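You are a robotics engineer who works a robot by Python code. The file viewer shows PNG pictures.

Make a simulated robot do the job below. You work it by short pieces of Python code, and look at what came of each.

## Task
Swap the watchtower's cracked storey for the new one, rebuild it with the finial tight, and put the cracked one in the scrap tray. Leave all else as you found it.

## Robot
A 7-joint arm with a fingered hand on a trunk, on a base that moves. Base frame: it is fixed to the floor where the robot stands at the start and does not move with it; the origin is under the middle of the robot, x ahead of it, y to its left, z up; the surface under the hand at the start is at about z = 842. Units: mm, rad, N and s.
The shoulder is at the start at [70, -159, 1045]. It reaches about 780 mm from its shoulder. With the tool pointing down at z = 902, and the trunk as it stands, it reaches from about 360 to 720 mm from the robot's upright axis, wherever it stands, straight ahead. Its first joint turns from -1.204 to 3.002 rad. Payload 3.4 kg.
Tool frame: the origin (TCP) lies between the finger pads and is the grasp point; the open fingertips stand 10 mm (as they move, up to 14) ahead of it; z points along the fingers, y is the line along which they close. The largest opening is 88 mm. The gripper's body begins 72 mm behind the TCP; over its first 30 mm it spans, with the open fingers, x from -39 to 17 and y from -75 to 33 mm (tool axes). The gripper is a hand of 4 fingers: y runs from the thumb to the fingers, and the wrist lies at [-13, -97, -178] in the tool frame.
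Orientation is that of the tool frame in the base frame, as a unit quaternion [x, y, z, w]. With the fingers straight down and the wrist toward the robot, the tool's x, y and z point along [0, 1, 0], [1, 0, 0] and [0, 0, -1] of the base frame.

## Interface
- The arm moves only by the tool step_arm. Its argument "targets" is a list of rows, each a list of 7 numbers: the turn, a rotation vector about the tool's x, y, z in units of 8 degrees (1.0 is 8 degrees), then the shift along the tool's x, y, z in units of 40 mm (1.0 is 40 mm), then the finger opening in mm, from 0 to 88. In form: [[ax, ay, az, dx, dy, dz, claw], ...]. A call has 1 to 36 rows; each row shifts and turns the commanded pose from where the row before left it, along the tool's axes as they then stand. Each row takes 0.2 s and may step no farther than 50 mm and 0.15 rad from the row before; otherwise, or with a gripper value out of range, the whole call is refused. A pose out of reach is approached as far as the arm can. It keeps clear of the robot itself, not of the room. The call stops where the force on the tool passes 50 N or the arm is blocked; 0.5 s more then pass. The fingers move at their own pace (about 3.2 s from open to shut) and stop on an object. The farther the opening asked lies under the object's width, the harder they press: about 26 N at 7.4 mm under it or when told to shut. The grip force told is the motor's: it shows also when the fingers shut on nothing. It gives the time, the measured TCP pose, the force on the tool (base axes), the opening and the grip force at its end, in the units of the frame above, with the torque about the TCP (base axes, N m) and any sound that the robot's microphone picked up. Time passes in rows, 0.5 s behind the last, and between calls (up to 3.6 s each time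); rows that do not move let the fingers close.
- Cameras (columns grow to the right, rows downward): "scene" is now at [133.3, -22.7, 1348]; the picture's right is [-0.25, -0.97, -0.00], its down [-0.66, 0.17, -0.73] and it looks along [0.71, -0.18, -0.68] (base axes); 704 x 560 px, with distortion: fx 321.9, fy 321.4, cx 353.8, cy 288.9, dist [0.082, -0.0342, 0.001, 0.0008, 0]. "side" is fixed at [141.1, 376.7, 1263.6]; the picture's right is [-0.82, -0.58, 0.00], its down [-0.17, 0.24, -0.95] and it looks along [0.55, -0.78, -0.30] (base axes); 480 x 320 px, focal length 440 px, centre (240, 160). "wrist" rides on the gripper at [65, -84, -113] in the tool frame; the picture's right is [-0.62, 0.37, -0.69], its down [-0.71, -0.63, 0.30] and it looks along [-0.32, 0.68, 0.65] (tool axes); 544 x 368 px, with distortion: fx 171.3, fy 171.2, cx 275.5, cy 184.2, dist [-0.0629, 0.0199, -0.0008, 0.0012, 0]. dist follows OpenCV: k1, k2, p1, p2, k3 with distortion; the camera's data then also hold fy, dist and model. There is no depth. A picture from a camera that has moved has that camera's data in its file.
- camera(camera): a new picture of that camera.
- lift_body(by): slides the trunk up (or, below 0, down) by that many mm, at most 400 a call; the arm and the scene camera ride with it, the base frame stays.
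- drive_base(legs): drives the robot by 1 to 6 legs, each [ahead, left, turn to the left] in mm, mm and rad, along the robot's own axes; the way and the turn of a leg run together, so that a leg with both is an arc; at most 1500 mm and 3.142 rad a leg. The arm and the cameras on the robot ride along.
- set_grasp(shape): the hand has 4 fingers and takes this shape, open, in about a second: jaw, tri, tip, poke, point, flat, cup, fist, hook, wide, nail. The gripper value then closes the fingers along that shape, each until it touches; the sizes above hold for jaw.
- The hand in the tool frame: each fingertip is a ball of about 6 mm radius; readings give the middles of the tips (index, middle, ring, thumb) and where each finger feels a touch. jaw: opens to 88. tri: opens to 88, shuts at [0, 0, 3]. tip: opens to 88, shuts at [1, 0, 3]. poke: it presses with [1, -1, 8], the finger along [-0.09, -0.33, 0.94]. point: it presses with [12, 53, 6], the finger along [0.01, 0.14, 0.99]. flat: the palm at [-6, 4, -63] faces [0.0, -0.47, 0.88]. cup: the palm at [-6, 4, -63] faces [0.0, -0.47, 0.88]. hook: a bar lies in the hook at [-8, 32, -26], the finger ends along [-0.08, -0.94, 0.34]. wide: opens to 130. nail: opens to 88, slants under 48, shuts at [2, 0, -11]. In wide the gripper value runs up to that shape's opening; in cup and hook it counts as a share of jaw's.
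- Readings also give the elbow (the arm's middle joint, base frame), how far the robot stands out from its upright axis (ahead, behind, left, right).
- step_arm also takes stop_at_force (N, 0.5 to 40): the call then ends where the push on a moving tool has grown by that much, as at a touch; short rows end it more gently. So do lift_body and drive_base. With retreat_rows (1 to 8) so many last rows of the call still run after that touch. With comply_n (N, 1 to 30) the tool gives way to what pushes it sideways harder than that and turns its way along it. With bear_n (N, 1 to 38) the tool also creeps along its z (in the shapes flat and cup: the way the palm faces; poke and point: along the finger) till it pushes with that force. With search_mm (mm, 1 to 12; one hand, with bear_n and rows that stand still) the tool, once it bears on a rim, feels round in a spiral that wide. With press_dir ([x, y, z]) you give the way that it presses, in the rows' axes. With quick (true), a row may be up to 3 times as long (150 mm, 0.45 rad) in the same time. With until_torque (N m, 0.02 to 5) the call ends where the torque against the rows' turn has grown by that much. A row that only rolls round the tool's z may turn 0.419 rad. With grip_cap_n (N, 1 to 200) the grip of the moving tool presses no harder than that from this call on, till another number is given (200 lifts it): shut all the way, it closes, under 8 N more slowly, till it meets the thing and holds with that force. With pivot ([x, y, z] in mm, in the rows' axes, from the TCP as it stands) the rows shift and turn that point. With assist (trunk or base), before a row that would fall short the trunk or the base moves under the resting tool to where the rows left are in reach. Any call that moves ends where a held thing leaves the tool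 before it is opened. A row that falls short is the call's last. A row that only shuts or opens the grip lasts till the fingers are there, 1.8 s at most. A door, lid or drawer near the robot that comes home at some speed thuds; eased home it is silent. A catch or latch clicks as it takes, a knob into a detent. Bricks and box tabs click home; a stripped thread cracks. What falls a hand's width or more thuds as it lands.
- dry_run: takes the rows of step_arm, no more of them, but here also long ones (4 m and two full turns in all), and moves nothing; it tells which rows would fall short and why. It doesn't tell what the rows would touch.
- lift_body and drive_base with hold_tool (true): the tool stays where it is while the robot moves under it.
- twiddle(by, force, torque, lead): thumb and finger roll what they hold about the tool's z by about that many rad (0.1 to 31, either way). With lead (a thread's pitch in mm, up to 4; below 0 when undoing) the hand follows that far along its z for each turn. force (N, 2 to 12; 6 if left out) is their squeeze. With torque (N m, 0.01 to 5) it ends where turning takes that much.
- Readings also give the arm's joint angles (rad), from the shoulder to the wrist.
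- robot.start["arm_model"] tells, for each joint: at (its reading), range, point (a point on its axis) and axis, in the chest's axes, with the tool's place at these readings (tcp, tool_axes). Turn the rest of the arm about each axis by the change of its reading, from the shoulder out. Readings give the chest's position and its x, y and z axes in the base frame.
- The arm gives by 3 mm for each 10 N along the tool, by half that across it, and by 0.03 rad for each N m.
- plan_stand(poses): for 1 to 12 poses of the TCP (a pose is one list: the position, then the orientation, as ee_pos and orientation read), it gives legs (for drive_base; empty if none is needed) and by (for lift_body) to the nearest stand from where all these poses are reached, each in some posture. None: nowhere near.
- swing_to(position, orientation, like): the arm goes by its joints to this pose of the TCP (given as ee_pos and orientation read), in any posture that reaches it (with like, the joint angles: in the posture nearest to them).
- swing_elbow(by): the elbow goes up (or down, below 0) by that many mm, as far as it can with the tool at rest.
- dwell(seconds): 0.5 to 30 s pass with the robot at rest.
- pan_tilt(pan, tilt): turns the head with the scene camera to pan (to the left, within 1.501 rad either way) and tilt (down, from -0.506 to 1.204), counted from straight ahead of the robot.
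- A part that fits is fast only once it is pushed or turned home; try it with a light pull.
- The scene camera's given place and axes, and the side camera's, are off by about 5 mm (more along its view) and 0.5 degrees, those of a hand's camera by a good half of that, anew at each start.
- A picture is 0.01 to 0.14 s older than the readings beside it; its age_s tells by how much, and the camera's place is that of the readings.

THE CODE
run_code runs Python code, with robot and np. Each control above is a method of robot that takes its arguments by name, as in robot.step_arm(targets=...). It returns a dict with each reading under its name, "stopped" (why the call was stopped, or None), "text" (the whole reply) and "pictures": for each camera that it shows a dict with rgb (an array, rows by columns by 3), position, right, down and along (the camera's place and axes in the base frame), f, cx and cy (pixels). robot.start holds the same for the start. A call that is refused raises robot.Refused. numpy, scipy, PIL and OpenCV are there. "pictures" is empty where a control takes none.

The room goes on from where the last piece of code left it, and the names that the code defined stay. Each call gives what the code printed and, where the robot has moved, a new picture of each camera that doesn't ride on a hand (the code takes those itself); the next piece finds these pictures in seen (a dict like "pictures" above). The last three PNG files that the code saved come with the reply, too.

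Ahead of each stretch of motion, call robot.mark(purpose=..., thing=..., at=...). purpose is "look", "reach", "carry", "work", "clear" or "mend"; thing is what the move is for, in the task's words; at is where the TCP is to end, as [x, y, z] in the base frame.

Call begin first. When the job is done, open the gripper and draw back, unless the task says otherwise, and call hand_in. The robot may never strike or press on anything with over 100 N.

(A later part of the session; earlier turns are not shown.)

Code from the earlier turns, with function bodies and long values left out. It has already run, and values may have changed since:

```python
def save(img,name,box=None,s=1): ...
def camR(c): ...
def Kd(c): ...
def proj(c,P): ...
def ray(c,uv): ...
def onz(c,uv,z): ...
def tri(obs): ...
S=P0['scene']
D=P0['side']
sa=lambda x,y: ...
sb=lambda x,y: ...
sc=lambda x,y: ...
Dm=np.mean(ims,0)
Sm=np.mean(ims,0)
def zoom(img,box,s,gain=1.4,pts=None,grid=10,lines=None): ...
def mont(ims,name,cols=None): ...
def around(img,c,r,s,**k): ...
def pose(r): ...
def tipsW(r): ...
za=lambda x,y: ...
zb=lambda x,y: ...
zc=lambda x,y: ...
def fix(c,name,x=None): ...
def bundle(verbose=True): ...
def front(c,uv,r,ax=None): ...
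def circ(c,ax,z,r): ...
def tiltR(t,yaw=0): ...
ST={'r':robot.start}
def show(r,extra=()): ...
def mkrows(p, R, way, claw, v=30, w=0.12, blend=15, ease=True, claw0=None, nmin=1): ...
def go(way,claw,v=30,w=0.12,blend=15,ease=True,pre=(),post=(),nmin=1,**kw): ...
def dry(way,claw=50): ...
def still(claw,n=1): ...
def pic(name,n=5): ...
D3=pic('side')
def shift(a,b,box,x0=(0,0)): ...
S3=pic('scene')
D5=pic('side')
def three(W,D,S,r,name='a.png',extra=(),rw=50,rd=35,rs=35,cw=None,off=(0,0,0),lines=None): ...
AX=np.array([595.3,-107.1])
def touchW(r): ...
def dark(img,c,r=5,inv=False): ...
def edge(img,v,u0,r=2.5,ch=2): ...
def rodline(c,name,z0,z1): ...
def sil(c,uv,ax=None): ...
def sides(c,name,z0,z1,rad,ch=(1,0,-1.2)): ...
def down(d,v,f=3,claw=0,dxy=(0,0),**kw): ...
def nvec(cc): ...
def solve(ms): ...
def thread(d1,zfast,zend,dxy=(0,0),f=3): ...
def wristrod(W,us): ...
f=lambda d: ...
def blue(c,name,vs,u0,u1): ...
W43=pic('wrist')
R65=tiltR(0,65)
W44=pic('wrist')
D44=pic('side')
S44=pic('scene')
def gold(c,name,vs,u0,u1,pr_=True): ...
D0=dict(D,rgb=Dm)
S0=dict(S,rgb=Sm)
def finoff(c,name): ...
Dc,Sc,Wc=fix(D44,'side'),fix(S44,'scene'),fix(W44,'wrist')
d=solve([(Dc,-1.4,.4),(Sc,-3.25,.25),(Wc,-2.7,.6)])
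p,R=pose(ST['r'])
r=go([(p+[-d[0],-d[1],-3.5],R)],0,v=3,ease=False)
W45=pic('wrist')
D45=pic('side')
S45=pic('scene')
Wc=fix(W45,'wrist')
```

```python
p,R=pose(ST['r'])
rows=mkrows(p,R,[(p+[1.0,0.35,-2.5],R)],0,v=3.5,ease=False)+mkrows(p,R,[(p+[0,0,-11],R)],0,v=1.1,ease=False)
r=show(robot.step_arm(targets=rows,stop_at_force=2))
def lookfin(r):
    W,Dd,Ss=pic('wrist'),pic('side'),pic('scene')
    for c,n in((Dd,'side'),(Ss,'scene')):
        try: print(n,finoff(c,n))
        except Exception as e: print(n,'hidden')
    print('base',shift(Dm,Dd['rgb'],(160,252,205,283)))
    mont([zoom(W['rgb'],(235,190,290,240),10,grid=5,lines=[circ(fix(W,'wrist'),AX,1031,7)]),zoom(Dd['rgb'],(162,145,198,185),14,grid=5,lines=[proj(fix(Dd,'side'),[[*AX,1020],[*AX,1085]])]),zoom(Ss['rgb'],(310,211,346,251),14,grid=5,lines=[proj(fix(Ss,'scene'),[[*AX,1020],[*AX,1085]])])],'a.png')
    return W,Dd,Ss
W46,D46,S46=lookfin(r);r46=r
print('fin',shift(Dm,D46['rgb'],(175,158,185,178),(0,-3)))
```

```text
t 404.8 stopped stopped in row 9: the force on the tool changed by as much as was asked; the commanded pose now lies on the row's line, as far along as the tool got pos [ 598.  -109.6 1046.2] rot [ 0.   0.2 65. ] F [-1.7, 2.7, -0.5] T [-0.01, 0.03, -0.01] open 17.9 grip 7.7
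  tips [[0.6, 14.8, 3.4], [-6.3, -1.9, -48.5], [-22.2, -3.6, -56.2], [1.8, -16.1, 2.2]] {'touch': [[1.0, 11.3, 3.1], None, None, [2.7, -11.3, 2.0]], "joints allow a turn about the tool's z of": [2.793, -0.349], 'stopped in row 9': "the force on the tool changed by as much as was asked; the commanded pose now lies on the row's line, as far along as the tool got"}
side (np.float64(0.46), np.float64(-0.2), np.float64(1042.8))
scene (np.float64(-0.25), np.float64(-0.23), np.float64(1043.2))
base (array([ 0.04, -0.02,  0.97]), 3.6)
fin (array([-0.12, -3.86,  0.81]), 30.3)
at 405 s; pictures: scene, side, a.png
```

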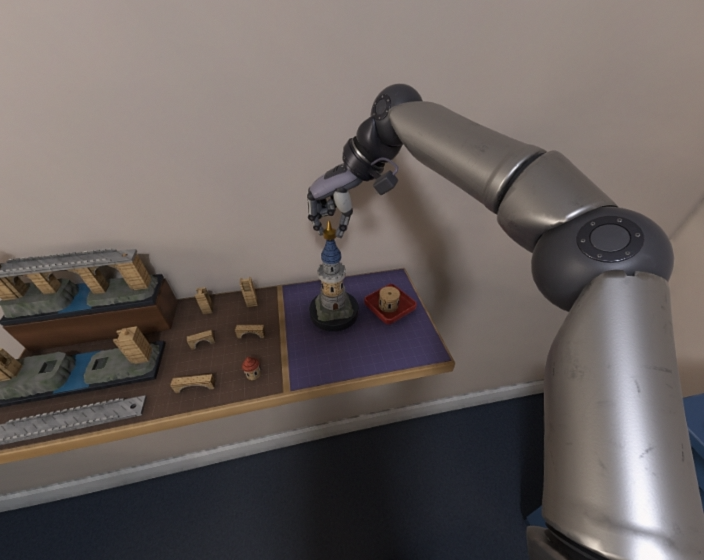

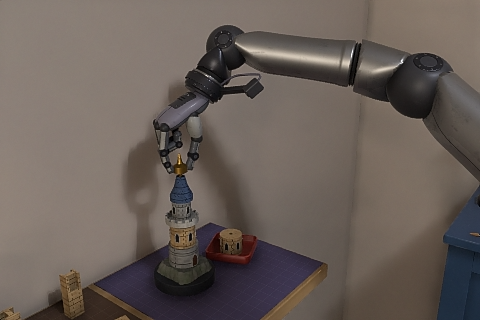

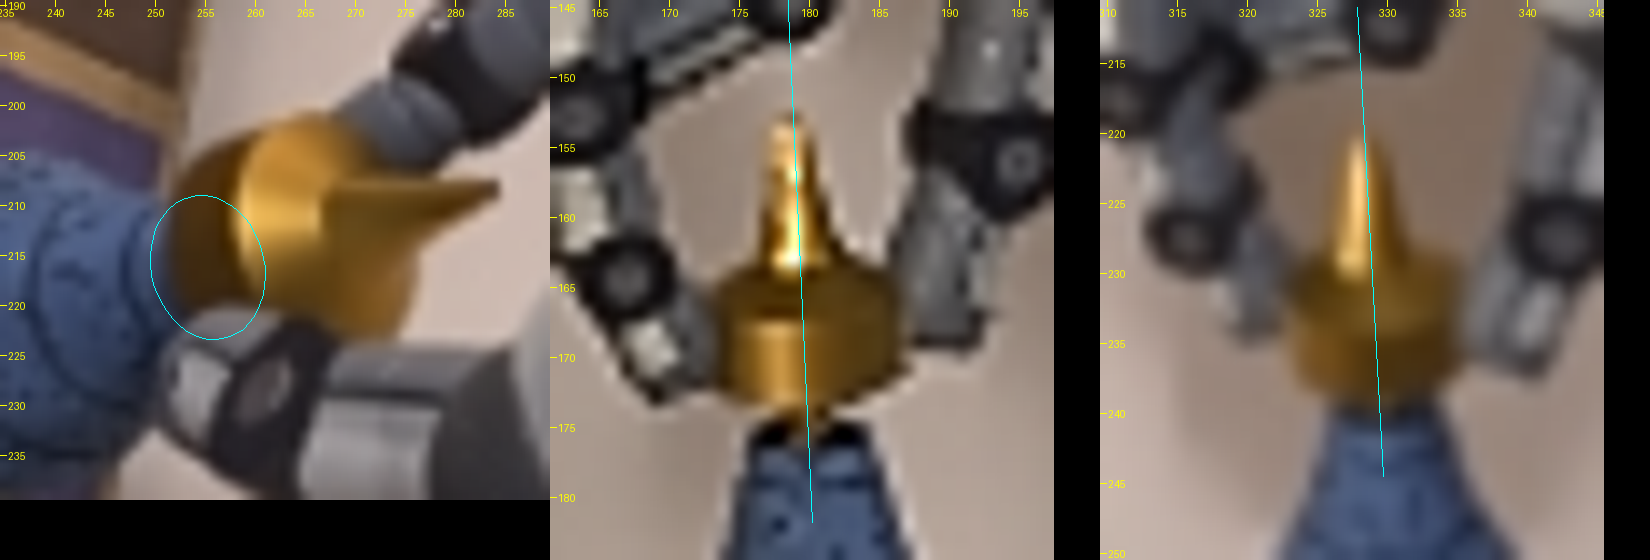

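```python
robot.mark(purpose='work',thing='finial',at=[596.5,-108,1040])
p,R=pose(ST['r'])
rows=mkrows(p,R,[(p+[-0.6,0.8,-0.5],R)],0,v=3,ease=False)+still(0,6)
r=show(robot.step_arm(targets=rows,bear_n=2.5))
W47,D47,S47=lookfin(r);r47=r
print('fin',shift(D46['rgb'],D47['rgb'],(174,153,186,174),(0,0.5)),'in hand',shift(W45['rgb'],W47['rgb'],(257,203,286,221)))
```

```text
t 406.4 stopped None pos [ 597.2 -108.5 1043. ] rot [ 0.   0.  64.9] F [-0.6, 2.3, 1.9] T [0.02, 0.01, 0.01] open 17.3 grip 8.1
  tips [[0.6, 14.8, 3.4], [-6.3, -1.9, -48.5], [-22.2, -3.6, -56.2], [1.2, -15.5, 2.1]] {'mean force': [-0.81, 1.53, 1.65], 'touch': [[0.5, 11.8, 3.9], None, None, [1.1, -10.7, 2.0]], "joints allow a turn about the tool's z of": [2.793, -0.349]}
side (np.float64(0.42), np.float64(-0.1), np.float64(1041.1))
scene (np.float64(-0.38), np.float64(-0.1), np.float64(1042.4))
base (array([ 0.04, -0.02,  0.97]), 3.6)
fin (array([0.16, 1.01, 0.99]), 15.2) in hand (array([ 0.09, -0.61,  1.  ]), 6.5)
at 406 s; pictures: scene, side, a.png
```

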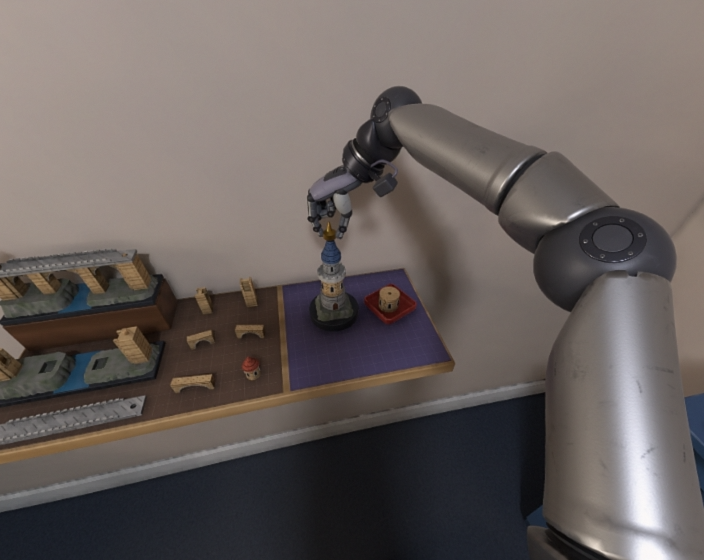

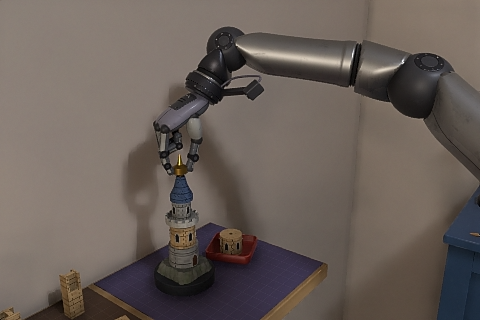

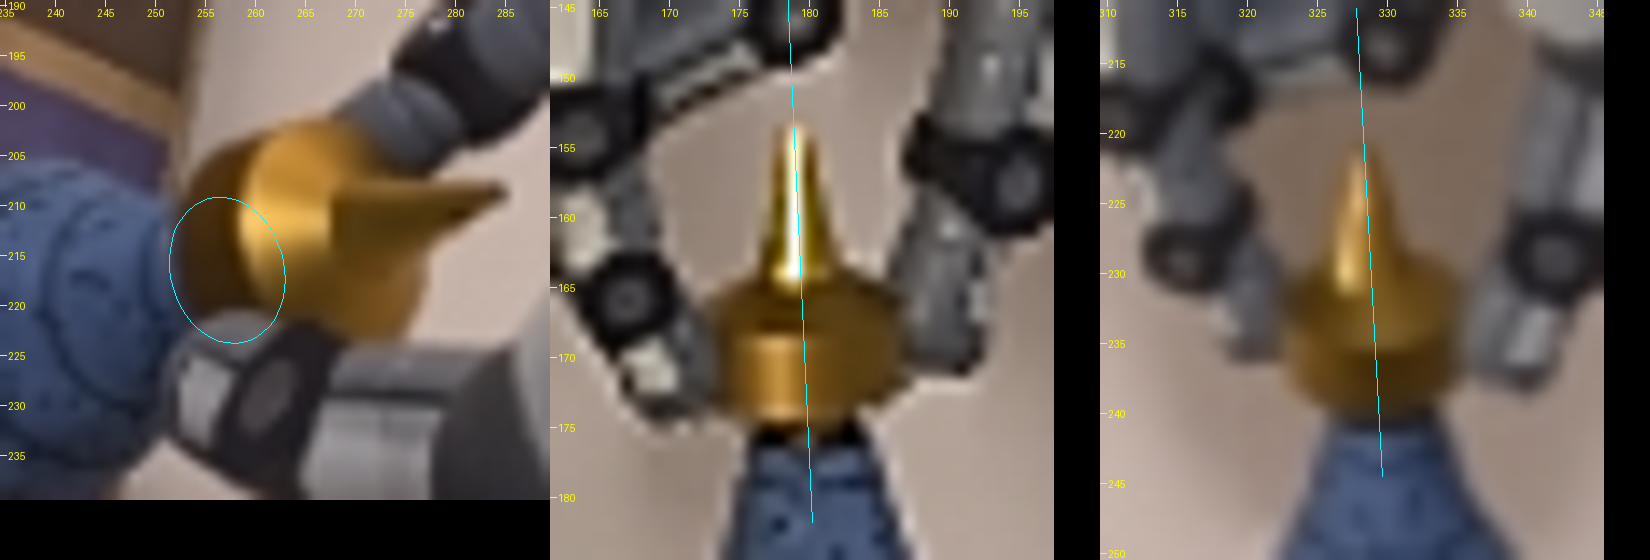

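```python
r=show(robot.twiddle(by=19,force=7,torque=0.08,lead=1.0))
print(r['text'])
W48,D48,S48=lookfin(r);r48=r
print('fin',shift(Dm,D48['rgb'],(172,158,188,179),(0,-2)),'roof',shift(D47['rgb'],D48['rgb'],(172,180,190,216)))
```

```text
t 458.0 stopped None pos [ 596.9 -109.8 1039.5] rot [ 0.   0.2 64.9] F [0.4, 0.1, -0.2] T [0.03, -0.02, 0.02] open 23.7 grip 0.0
  tips [[4.1, 18.8, 4.0], [-7.0, -1.3, -43.0], [-22.4, -3.9, -51.1], [-2.6, -19.2, 3.0]] {'fingers rolled': 18.972, 'strokes': 26}
time: 458.0
ee_pos: [596.9, -109.8, 1039.5]
orientation: [0.217, 0.976, -0.001, -0.001]
force: [0.4, 0.1, -0.2]
ft_torque: [0.03, -0.02, 0.02]
opening: 23.7
grip_force: 0.0
shape: tip
fingertips: [[4.1, 18.8, 4.0], [-7.0, -1.3, -43.0], [-22.4, -3.9, -51.1], [-2.6, -19.2, 3.0]]
joint angles: [2.182, 0.525, 0.995, 1.007, -0.545, -1.211, -0.845]
elbow: [285.8, -279.0, 1176.8]
trunk travel left (down, up): [-667.0, 173.0]
robot x, y, heading: [-2.1, -2.6, -0.002]
stands out: [644.0, 225.0, 227.0, 353.0]
chest position: [1.5, -1.2, 1043.0]
chest axes: [[1.0, -0.0001, -0.0009], [0.0001, 1.0, 0.0012], [0.0009, -0.0012, 1.0]]
head pan, tilt: [-0.255, 0.75]
fingers rolled: 18.972
strokes: 26
side (np.float64(-0.19), np.float64(-0.12), np.float64(1037.9))
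scene (np.float64(0.12), np.float64(0.38), np.float64(1038.4))
base (array([ 0.04, -0.01,  0.97]), 3.7)
fin (array([ 0.02, -0.25,  0.83]), 21.1) roof (array([-0.01,  0.07,  1.01]), 5.0)
at 458 s; pictures: scene, side, a.png
```

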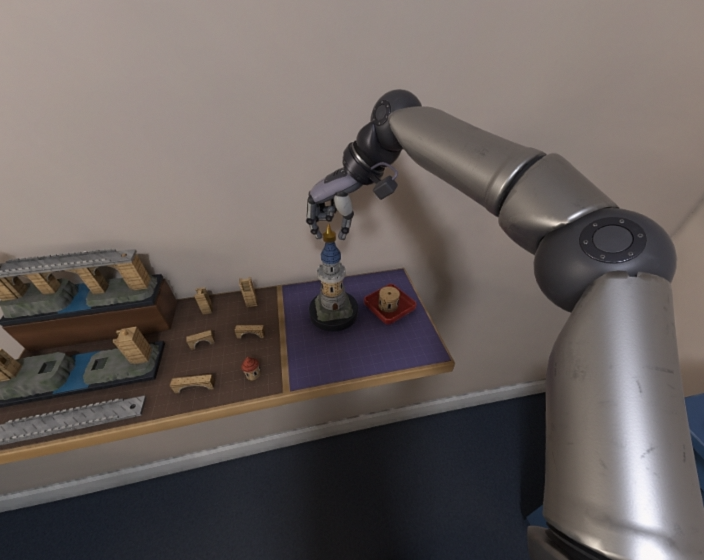

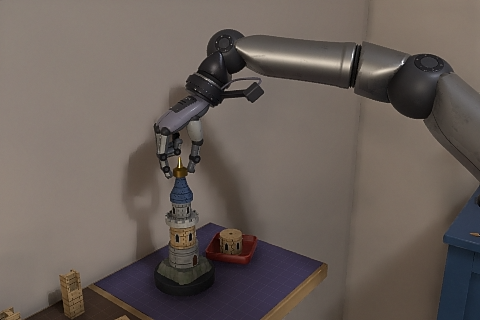

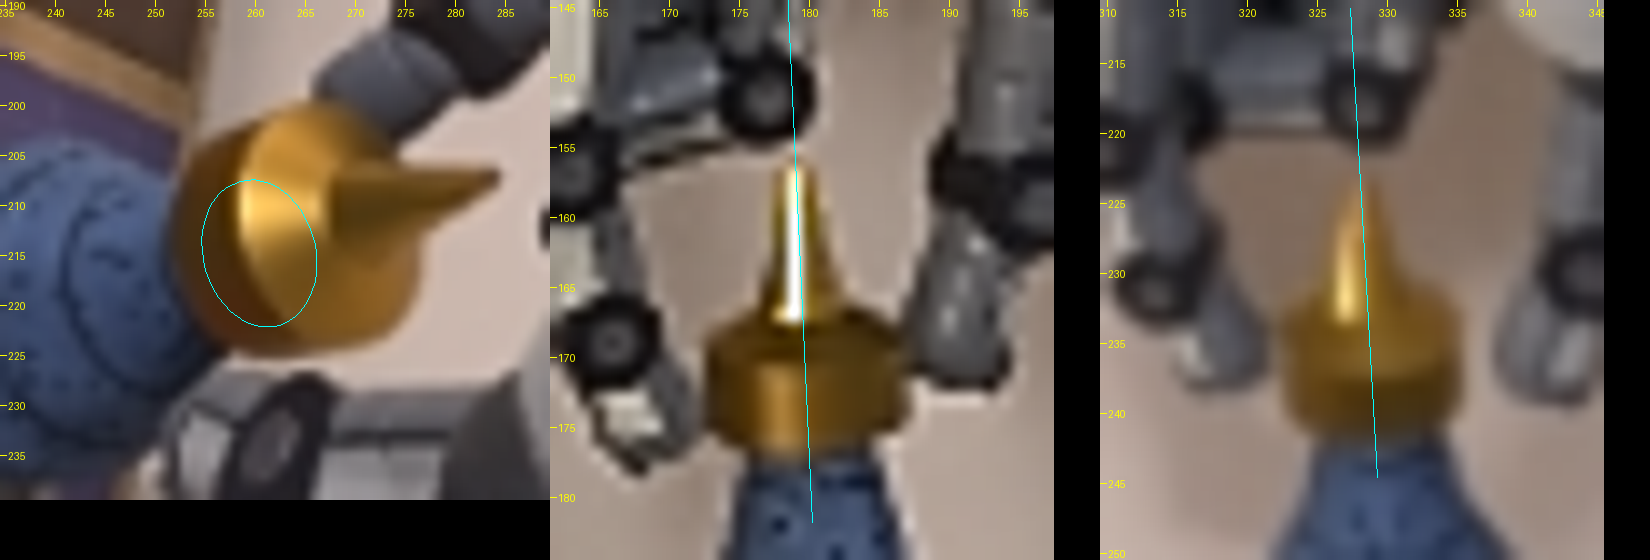

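```python
r=show(robot.twiddle(by=9,force=8,torque=0.08,lead=1.0))
print(r['text'])
W49,D49,S49=lookfin(r);r49=r
print('fin',shift(Dm,D49['rgb'],(172,158,188,179)),shift(D48['rgb'],D49['rgb'],(174,157,186,178)),'roof',shift(D48['rgb'],D49['rgb'],(172,180,190,216)))
```

```text
t 464.9 stopped the twist at the wrist rose to the torque asked for pos [ 596.6 -109.3 1039.2] rot [ 0.   0.2 65. ] F [-0.3, 0.8, -1.1] T [-0.01, 0.02, 0.01] open 24.4 grip 0.0
  tips [[0.3, 18.9, 2.9], [-7.0, -1.3, -43.0], [-21.0, -5.5, -47.9], [0.6, -20.2, 3.7]] {'mean force': [0.98, -0.54, 0.34], 'fingers rolled': 1.292, 'strokes': 2}
time: 464.9
ee_pos: [596.6, -109.3, 1039.2]
orientation: [0.216, 0.976, -0.001, -0.001]
force: [-0.3, 0.8, -1.1]
mean force: [0.98, -0.54, 0.34]
ft_torque: [-0.01, 0.02, 0.01]
opening: 24.4
grip_force: 0.0
shape: tip
fingertips: [[0.3, 18.9, 2.9], [-7.0, -1.3, -43.0], [-21.0, -5.5, -47.9], [0.6, -20.2, 3.7]]
joint angles: [2.182, 0.525, 0.995, 1.011, -0.546, -1.21, -0.845]
elbow: [289.5, -279.9, 1177.6]
trunk travel left (down, up): [-667.0, 173.0]
robot x, y, heading: [-2.1, -2.6, -0.002]
stands out: [643.0, 225.0, 227.0, 353.0]
chest position: [1.4, -1.2, 1043.0]
chest axes: [[1.0, 0.0001, -0.0009], [-0.0001, 1.0, 0.0011], [0.0009, -0.0011, 1.0]]
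head pan, tilt: [-0.255, 0.75]
fingers rolled: 1.292
strokes: 2
stopped: the twist at the wrist rose to the torque asked for
side (np.float64(-0.43), np.float64(-0.13), np.float64(1037.9))
scene (np.float64(0.11), np.float64(0.11), np.float64(1038.3))
base (array([ 0.04, -0.01,  0.97]), 3.6)
fin (array([ 0.06, -0.18,  0.83]), 20.0) (array([0.01, 0.03, 1.  ]), 5.0) roof (array([-0.  ,  0.02,  1.  ]), 4.3)
at 465 s; pictures: scene, side, a.png
```

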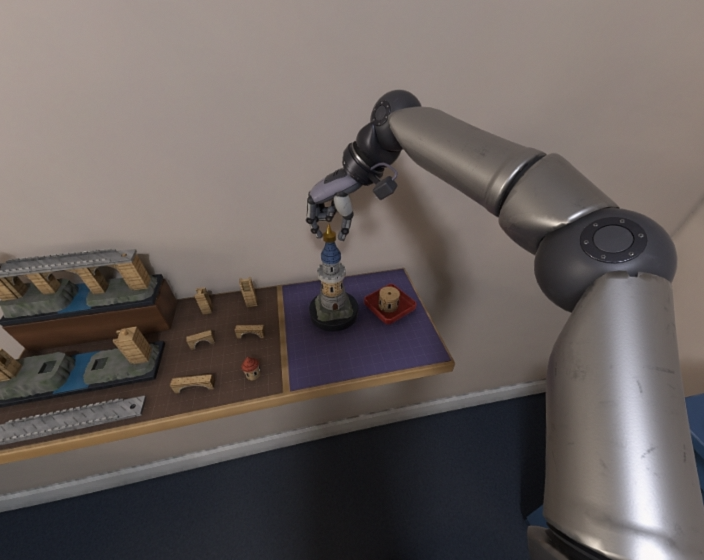

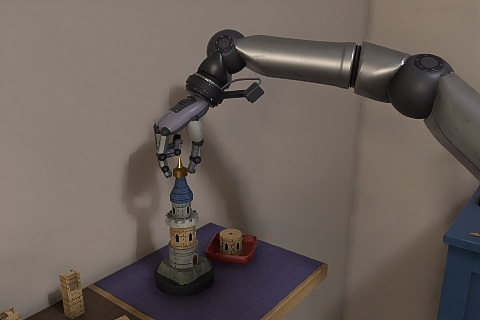

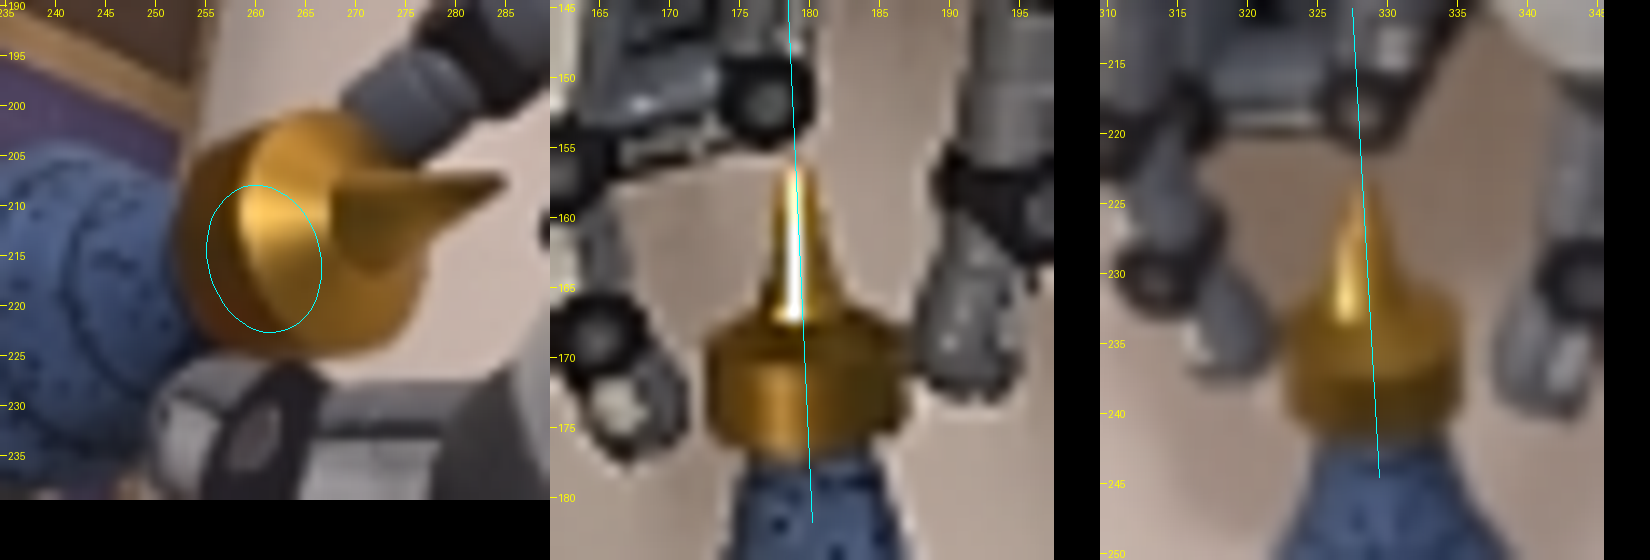

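```python
r=show(robot.twiddle(by=2,force=9,torque=0.12,lead=1.0))
print(r['text'])
W50,D50,S50=lookfin(r);r50=r
print('fin',shift(Dm,D50['rgb'],(172,158,188,179)),shift(D49['rgb'],D50['rgb'],(174,157,186,178)),'roof',shift(D49['rgb'],D50['rgb'],(172,180,190,216)))
```

```text
t 502.4 stopped the twist at the wrist rose to the torque asked for pos [ 594.4 -107.2 1036.9] rot [-0.4  0.2 81.3] F [0.3, 0.5, -0.3] T [-0.01, 0.03, 0.02] open 39.9 grip 0.1
  tips [[0.1, 26.2, 3.2], [-7.4, -3.9, -40.4], [-20.8, -5.8, -46.5], [-0.8, -26.7, 2.1]] {'fingers rolled': 1.798, 'strokes': 4}
time: 502.4
ee_pos: [594.4, -107.2, 1036.9]
orientation: [0.076, 0.997, -0.003, 0.001]
force: [0.3, 0.5, -0.3]
ft_torque: [-0.01, 0.03, 0.02]
opening: 39.9
grip_force: 0.1
shape: tip
fingertips: [[0.1, 26.2, 3.2], [-7.4, -3.9, -40.4], [-20.8, -5.8, -46.5], [-0.8, -26.7, 2.1]]
joint angles: [1.963, 0.185, 1.902, 0.225, -1.23, -1.834, -1.147]
elbow: [326.4, -183.9, 1093.8]
trunk travel left (down, up): [-599.0, 241.0]
robot x, y, heading: [-2.1, -2.6, -0.002]
stands out: [642.0, 225.0, 227.0, 266.0]
chest position: [0.4, -1.6, 977.3]
chest axes: [[1.0, 0.0, -0.0011], [0.0, 1.0, 0.0009], [0.0011, -0.0009, 1.0]]
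head pan, tilt: [-0.255, 0.75]
fingers rolled: 1.798
strokes: 4
stopped: the twist at the wrist rose to the torque asked for
side (np.float64(-0.04), np.float64(0.02), np.float64(1037.9))
scene hidden
base (array([-0.  , -0.06,  0.79]), 9.3)
fin (array([ 0.08, -0.08,  1.02]), 21.6) (array([-0.02,  0.01,  1.03]), 25.6) roof (array([-0.03, -0.01,  1.  ]), 10.9)
at 502 s; pictures: scene, side, a.png
```

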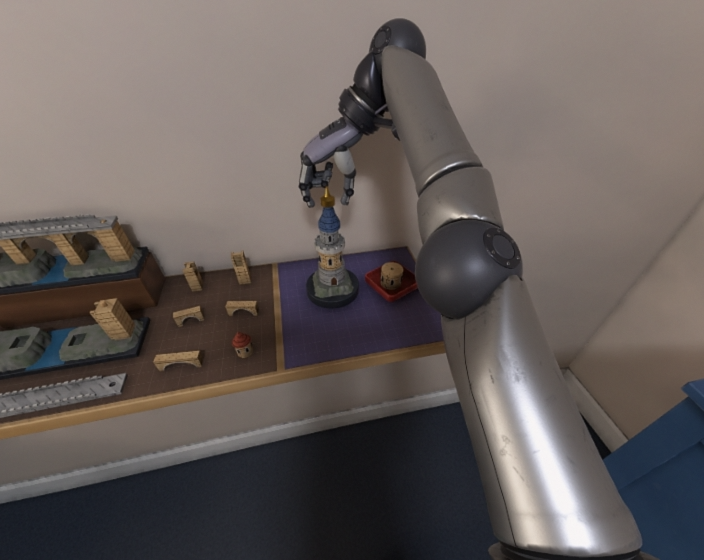

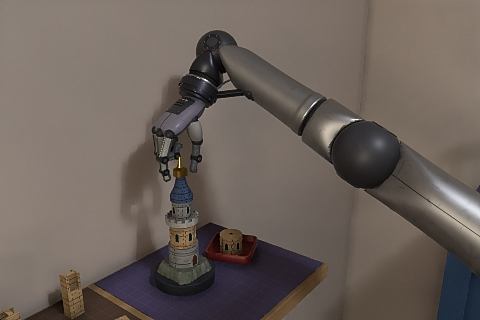

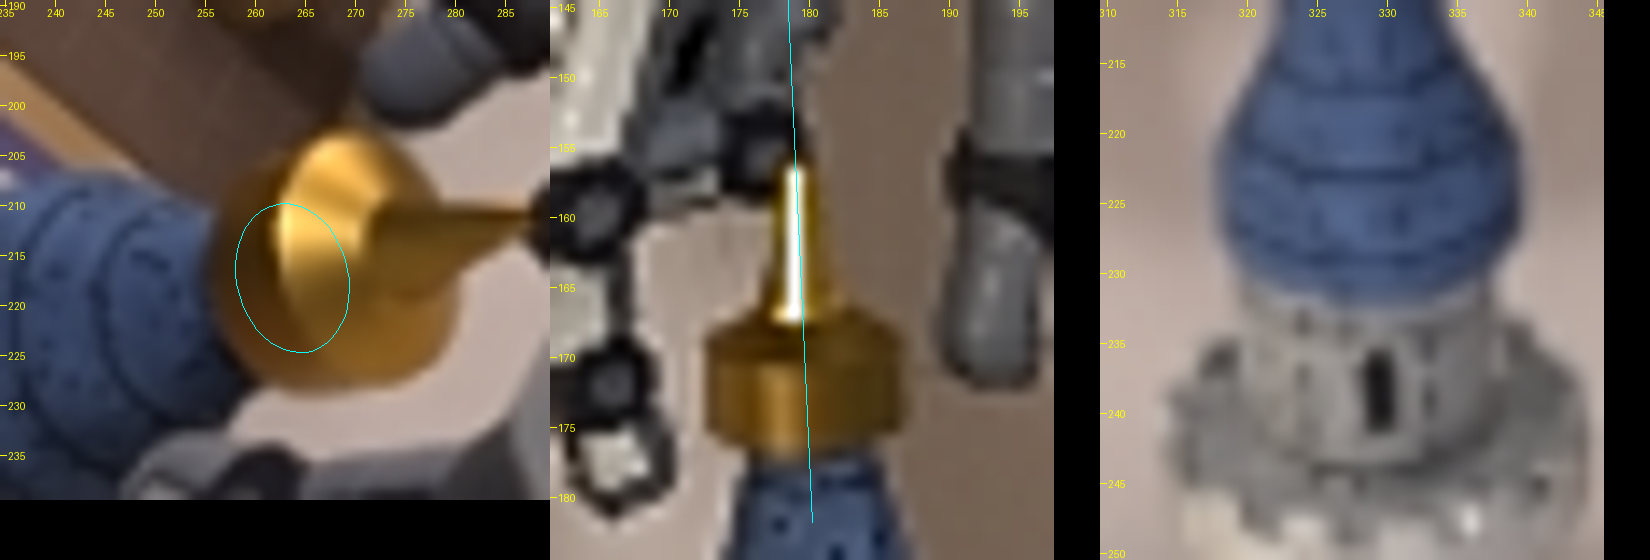

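```python
p,R=pose(ST['r'])
way=[(p+[0,0,52],tiltR(0,50)),((530,-120,1110),tiltR(0,20))]
rows=mkrows(p,R,way,70,v=15,w=0.1,blend=10)
t=robot.dry_run(targets=rows)['text'];print(t)
if t.startswith('every row'):
    robot.mark(purpose='clear',thing='finial',at=[530,-120,1110])
    r=show(robot.step_arm(targets=rows))
W51=pic('wrist');D51=pic('side');S51=pic('scene')
print('fin',shift(Dm,D51['rgb'],(172,154,188,179)),'roof',shift(Dm,D51['rgb'],(168,182,195,204)),'base',shift(Dm,D51['rgb'],(160,252,205,283)),'tray',shift(Dm,D51['rgb'],(203,252,255,266)))
mont([zoom(Dm,(140,145,270,320),5),zoom(D51['rgb'],(140,145,270,320),5)],'a.png')
mont([zoom(Dm,(165,150,197,190),16,grid=5),zoom(D51['rgb'],(165,150,197,190),16,grid=5)],'b.png')
zoom(S51['rgb'],(130,160,470,400),3.3,grid=0).save('c.png')
```

```text
every row is in reach
fingertips at the last pose, as now bent (base frame): [[554.0, -110.0, 1108.0], [529.0, -127.0, 1151.0], [531.0, -141.0, 1158.0], [505.0, -130.0, 1109.0]]
t 505.5 stopped None pos [ 530.6 -118.7 1110.4] rot [-0.1 -0.2 20.5] F [-0.3, -1.5, -0.6] T [0.03, -0.03, 0.02] open 68.7 grip 0.1
  tips [[0.1, 41.2, 4.0], [-7.4, -3.9, -40.4], [-20.8, -5.8, -46.5], [-0.4, -42.5, 1.6]] {"joints allow a turn about the tool's z of": [1.745, -1.222]}
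fin (array([0.01, 0.01, 1.02]), 9.9) roof (array([-0.07, -0.08,  0.91]), 11.8) base (array([-0.  , -0.06,  0.79]), 9.3) tray (array([ 0.1 , -0.11,  0.78]), 9.0)
at 506 s; pictures: scene, side, a.png, b.png, c.png
```

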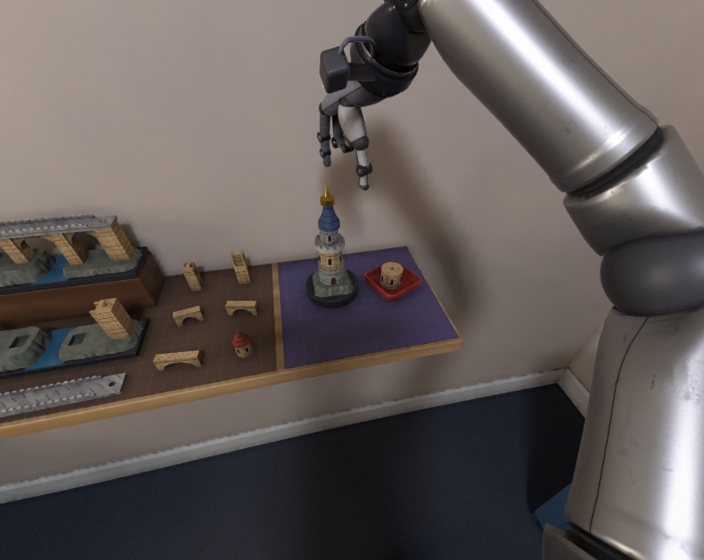

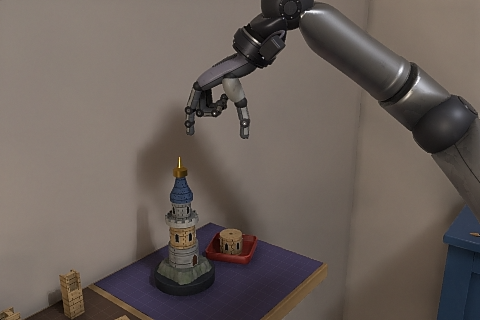

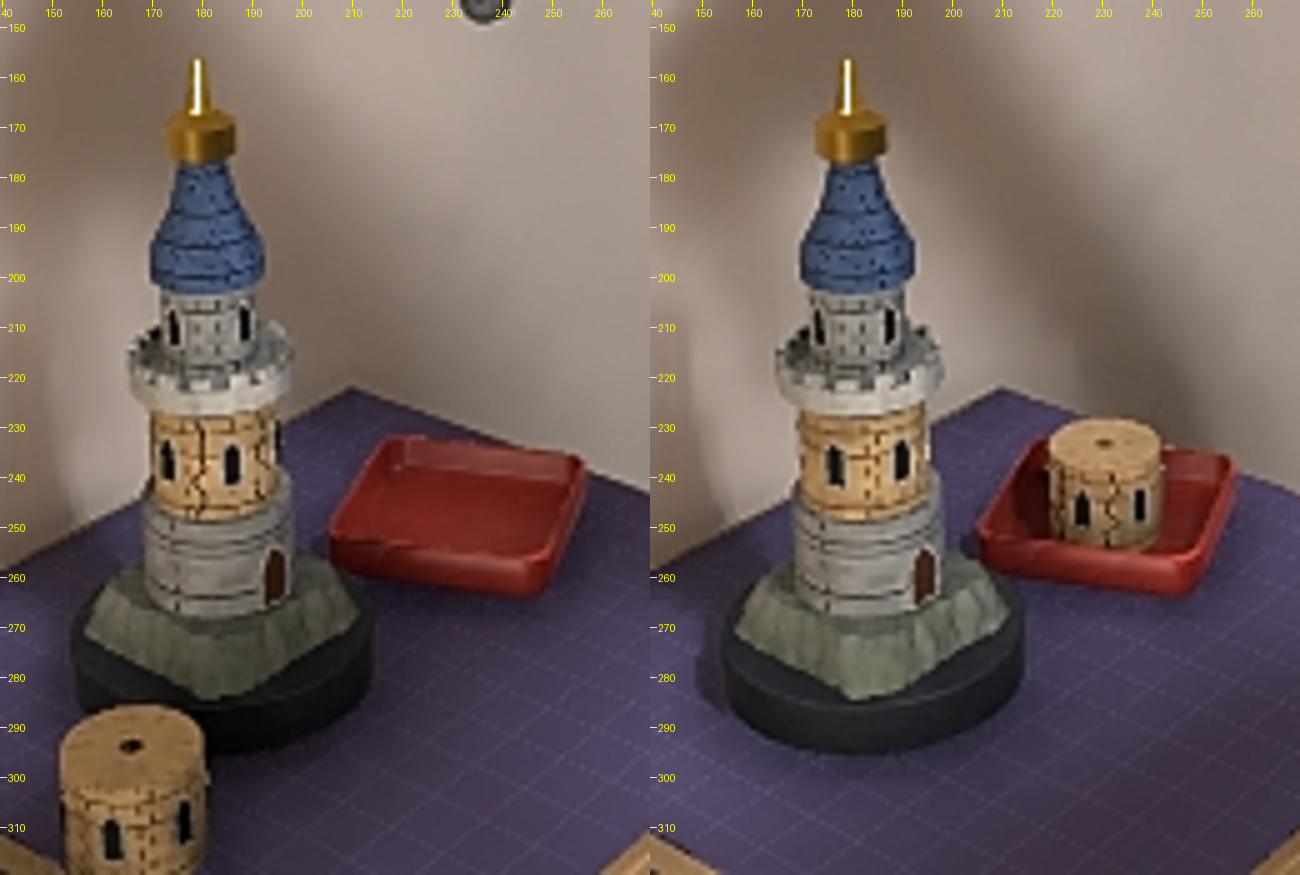

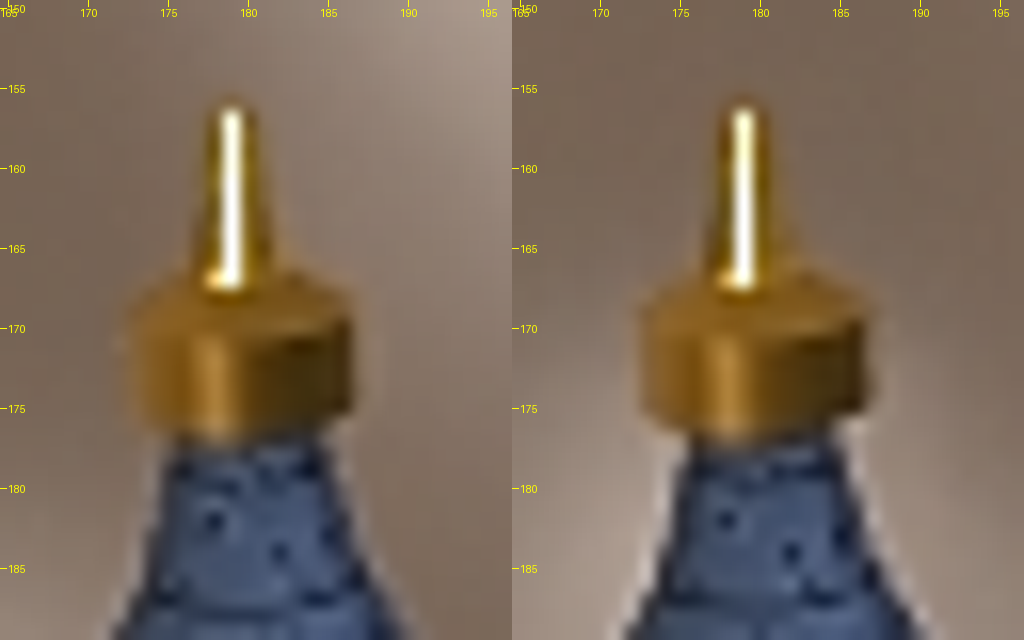

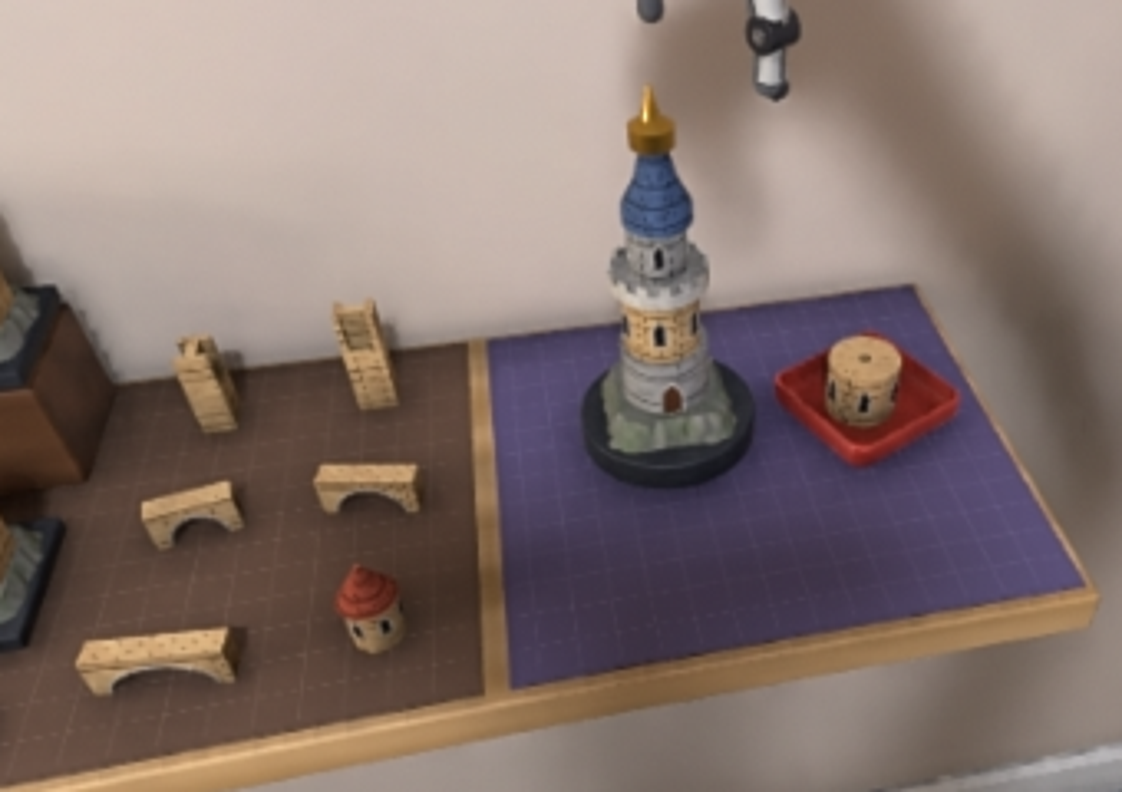

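Request:
hand_in()

```text
Handed in.
```

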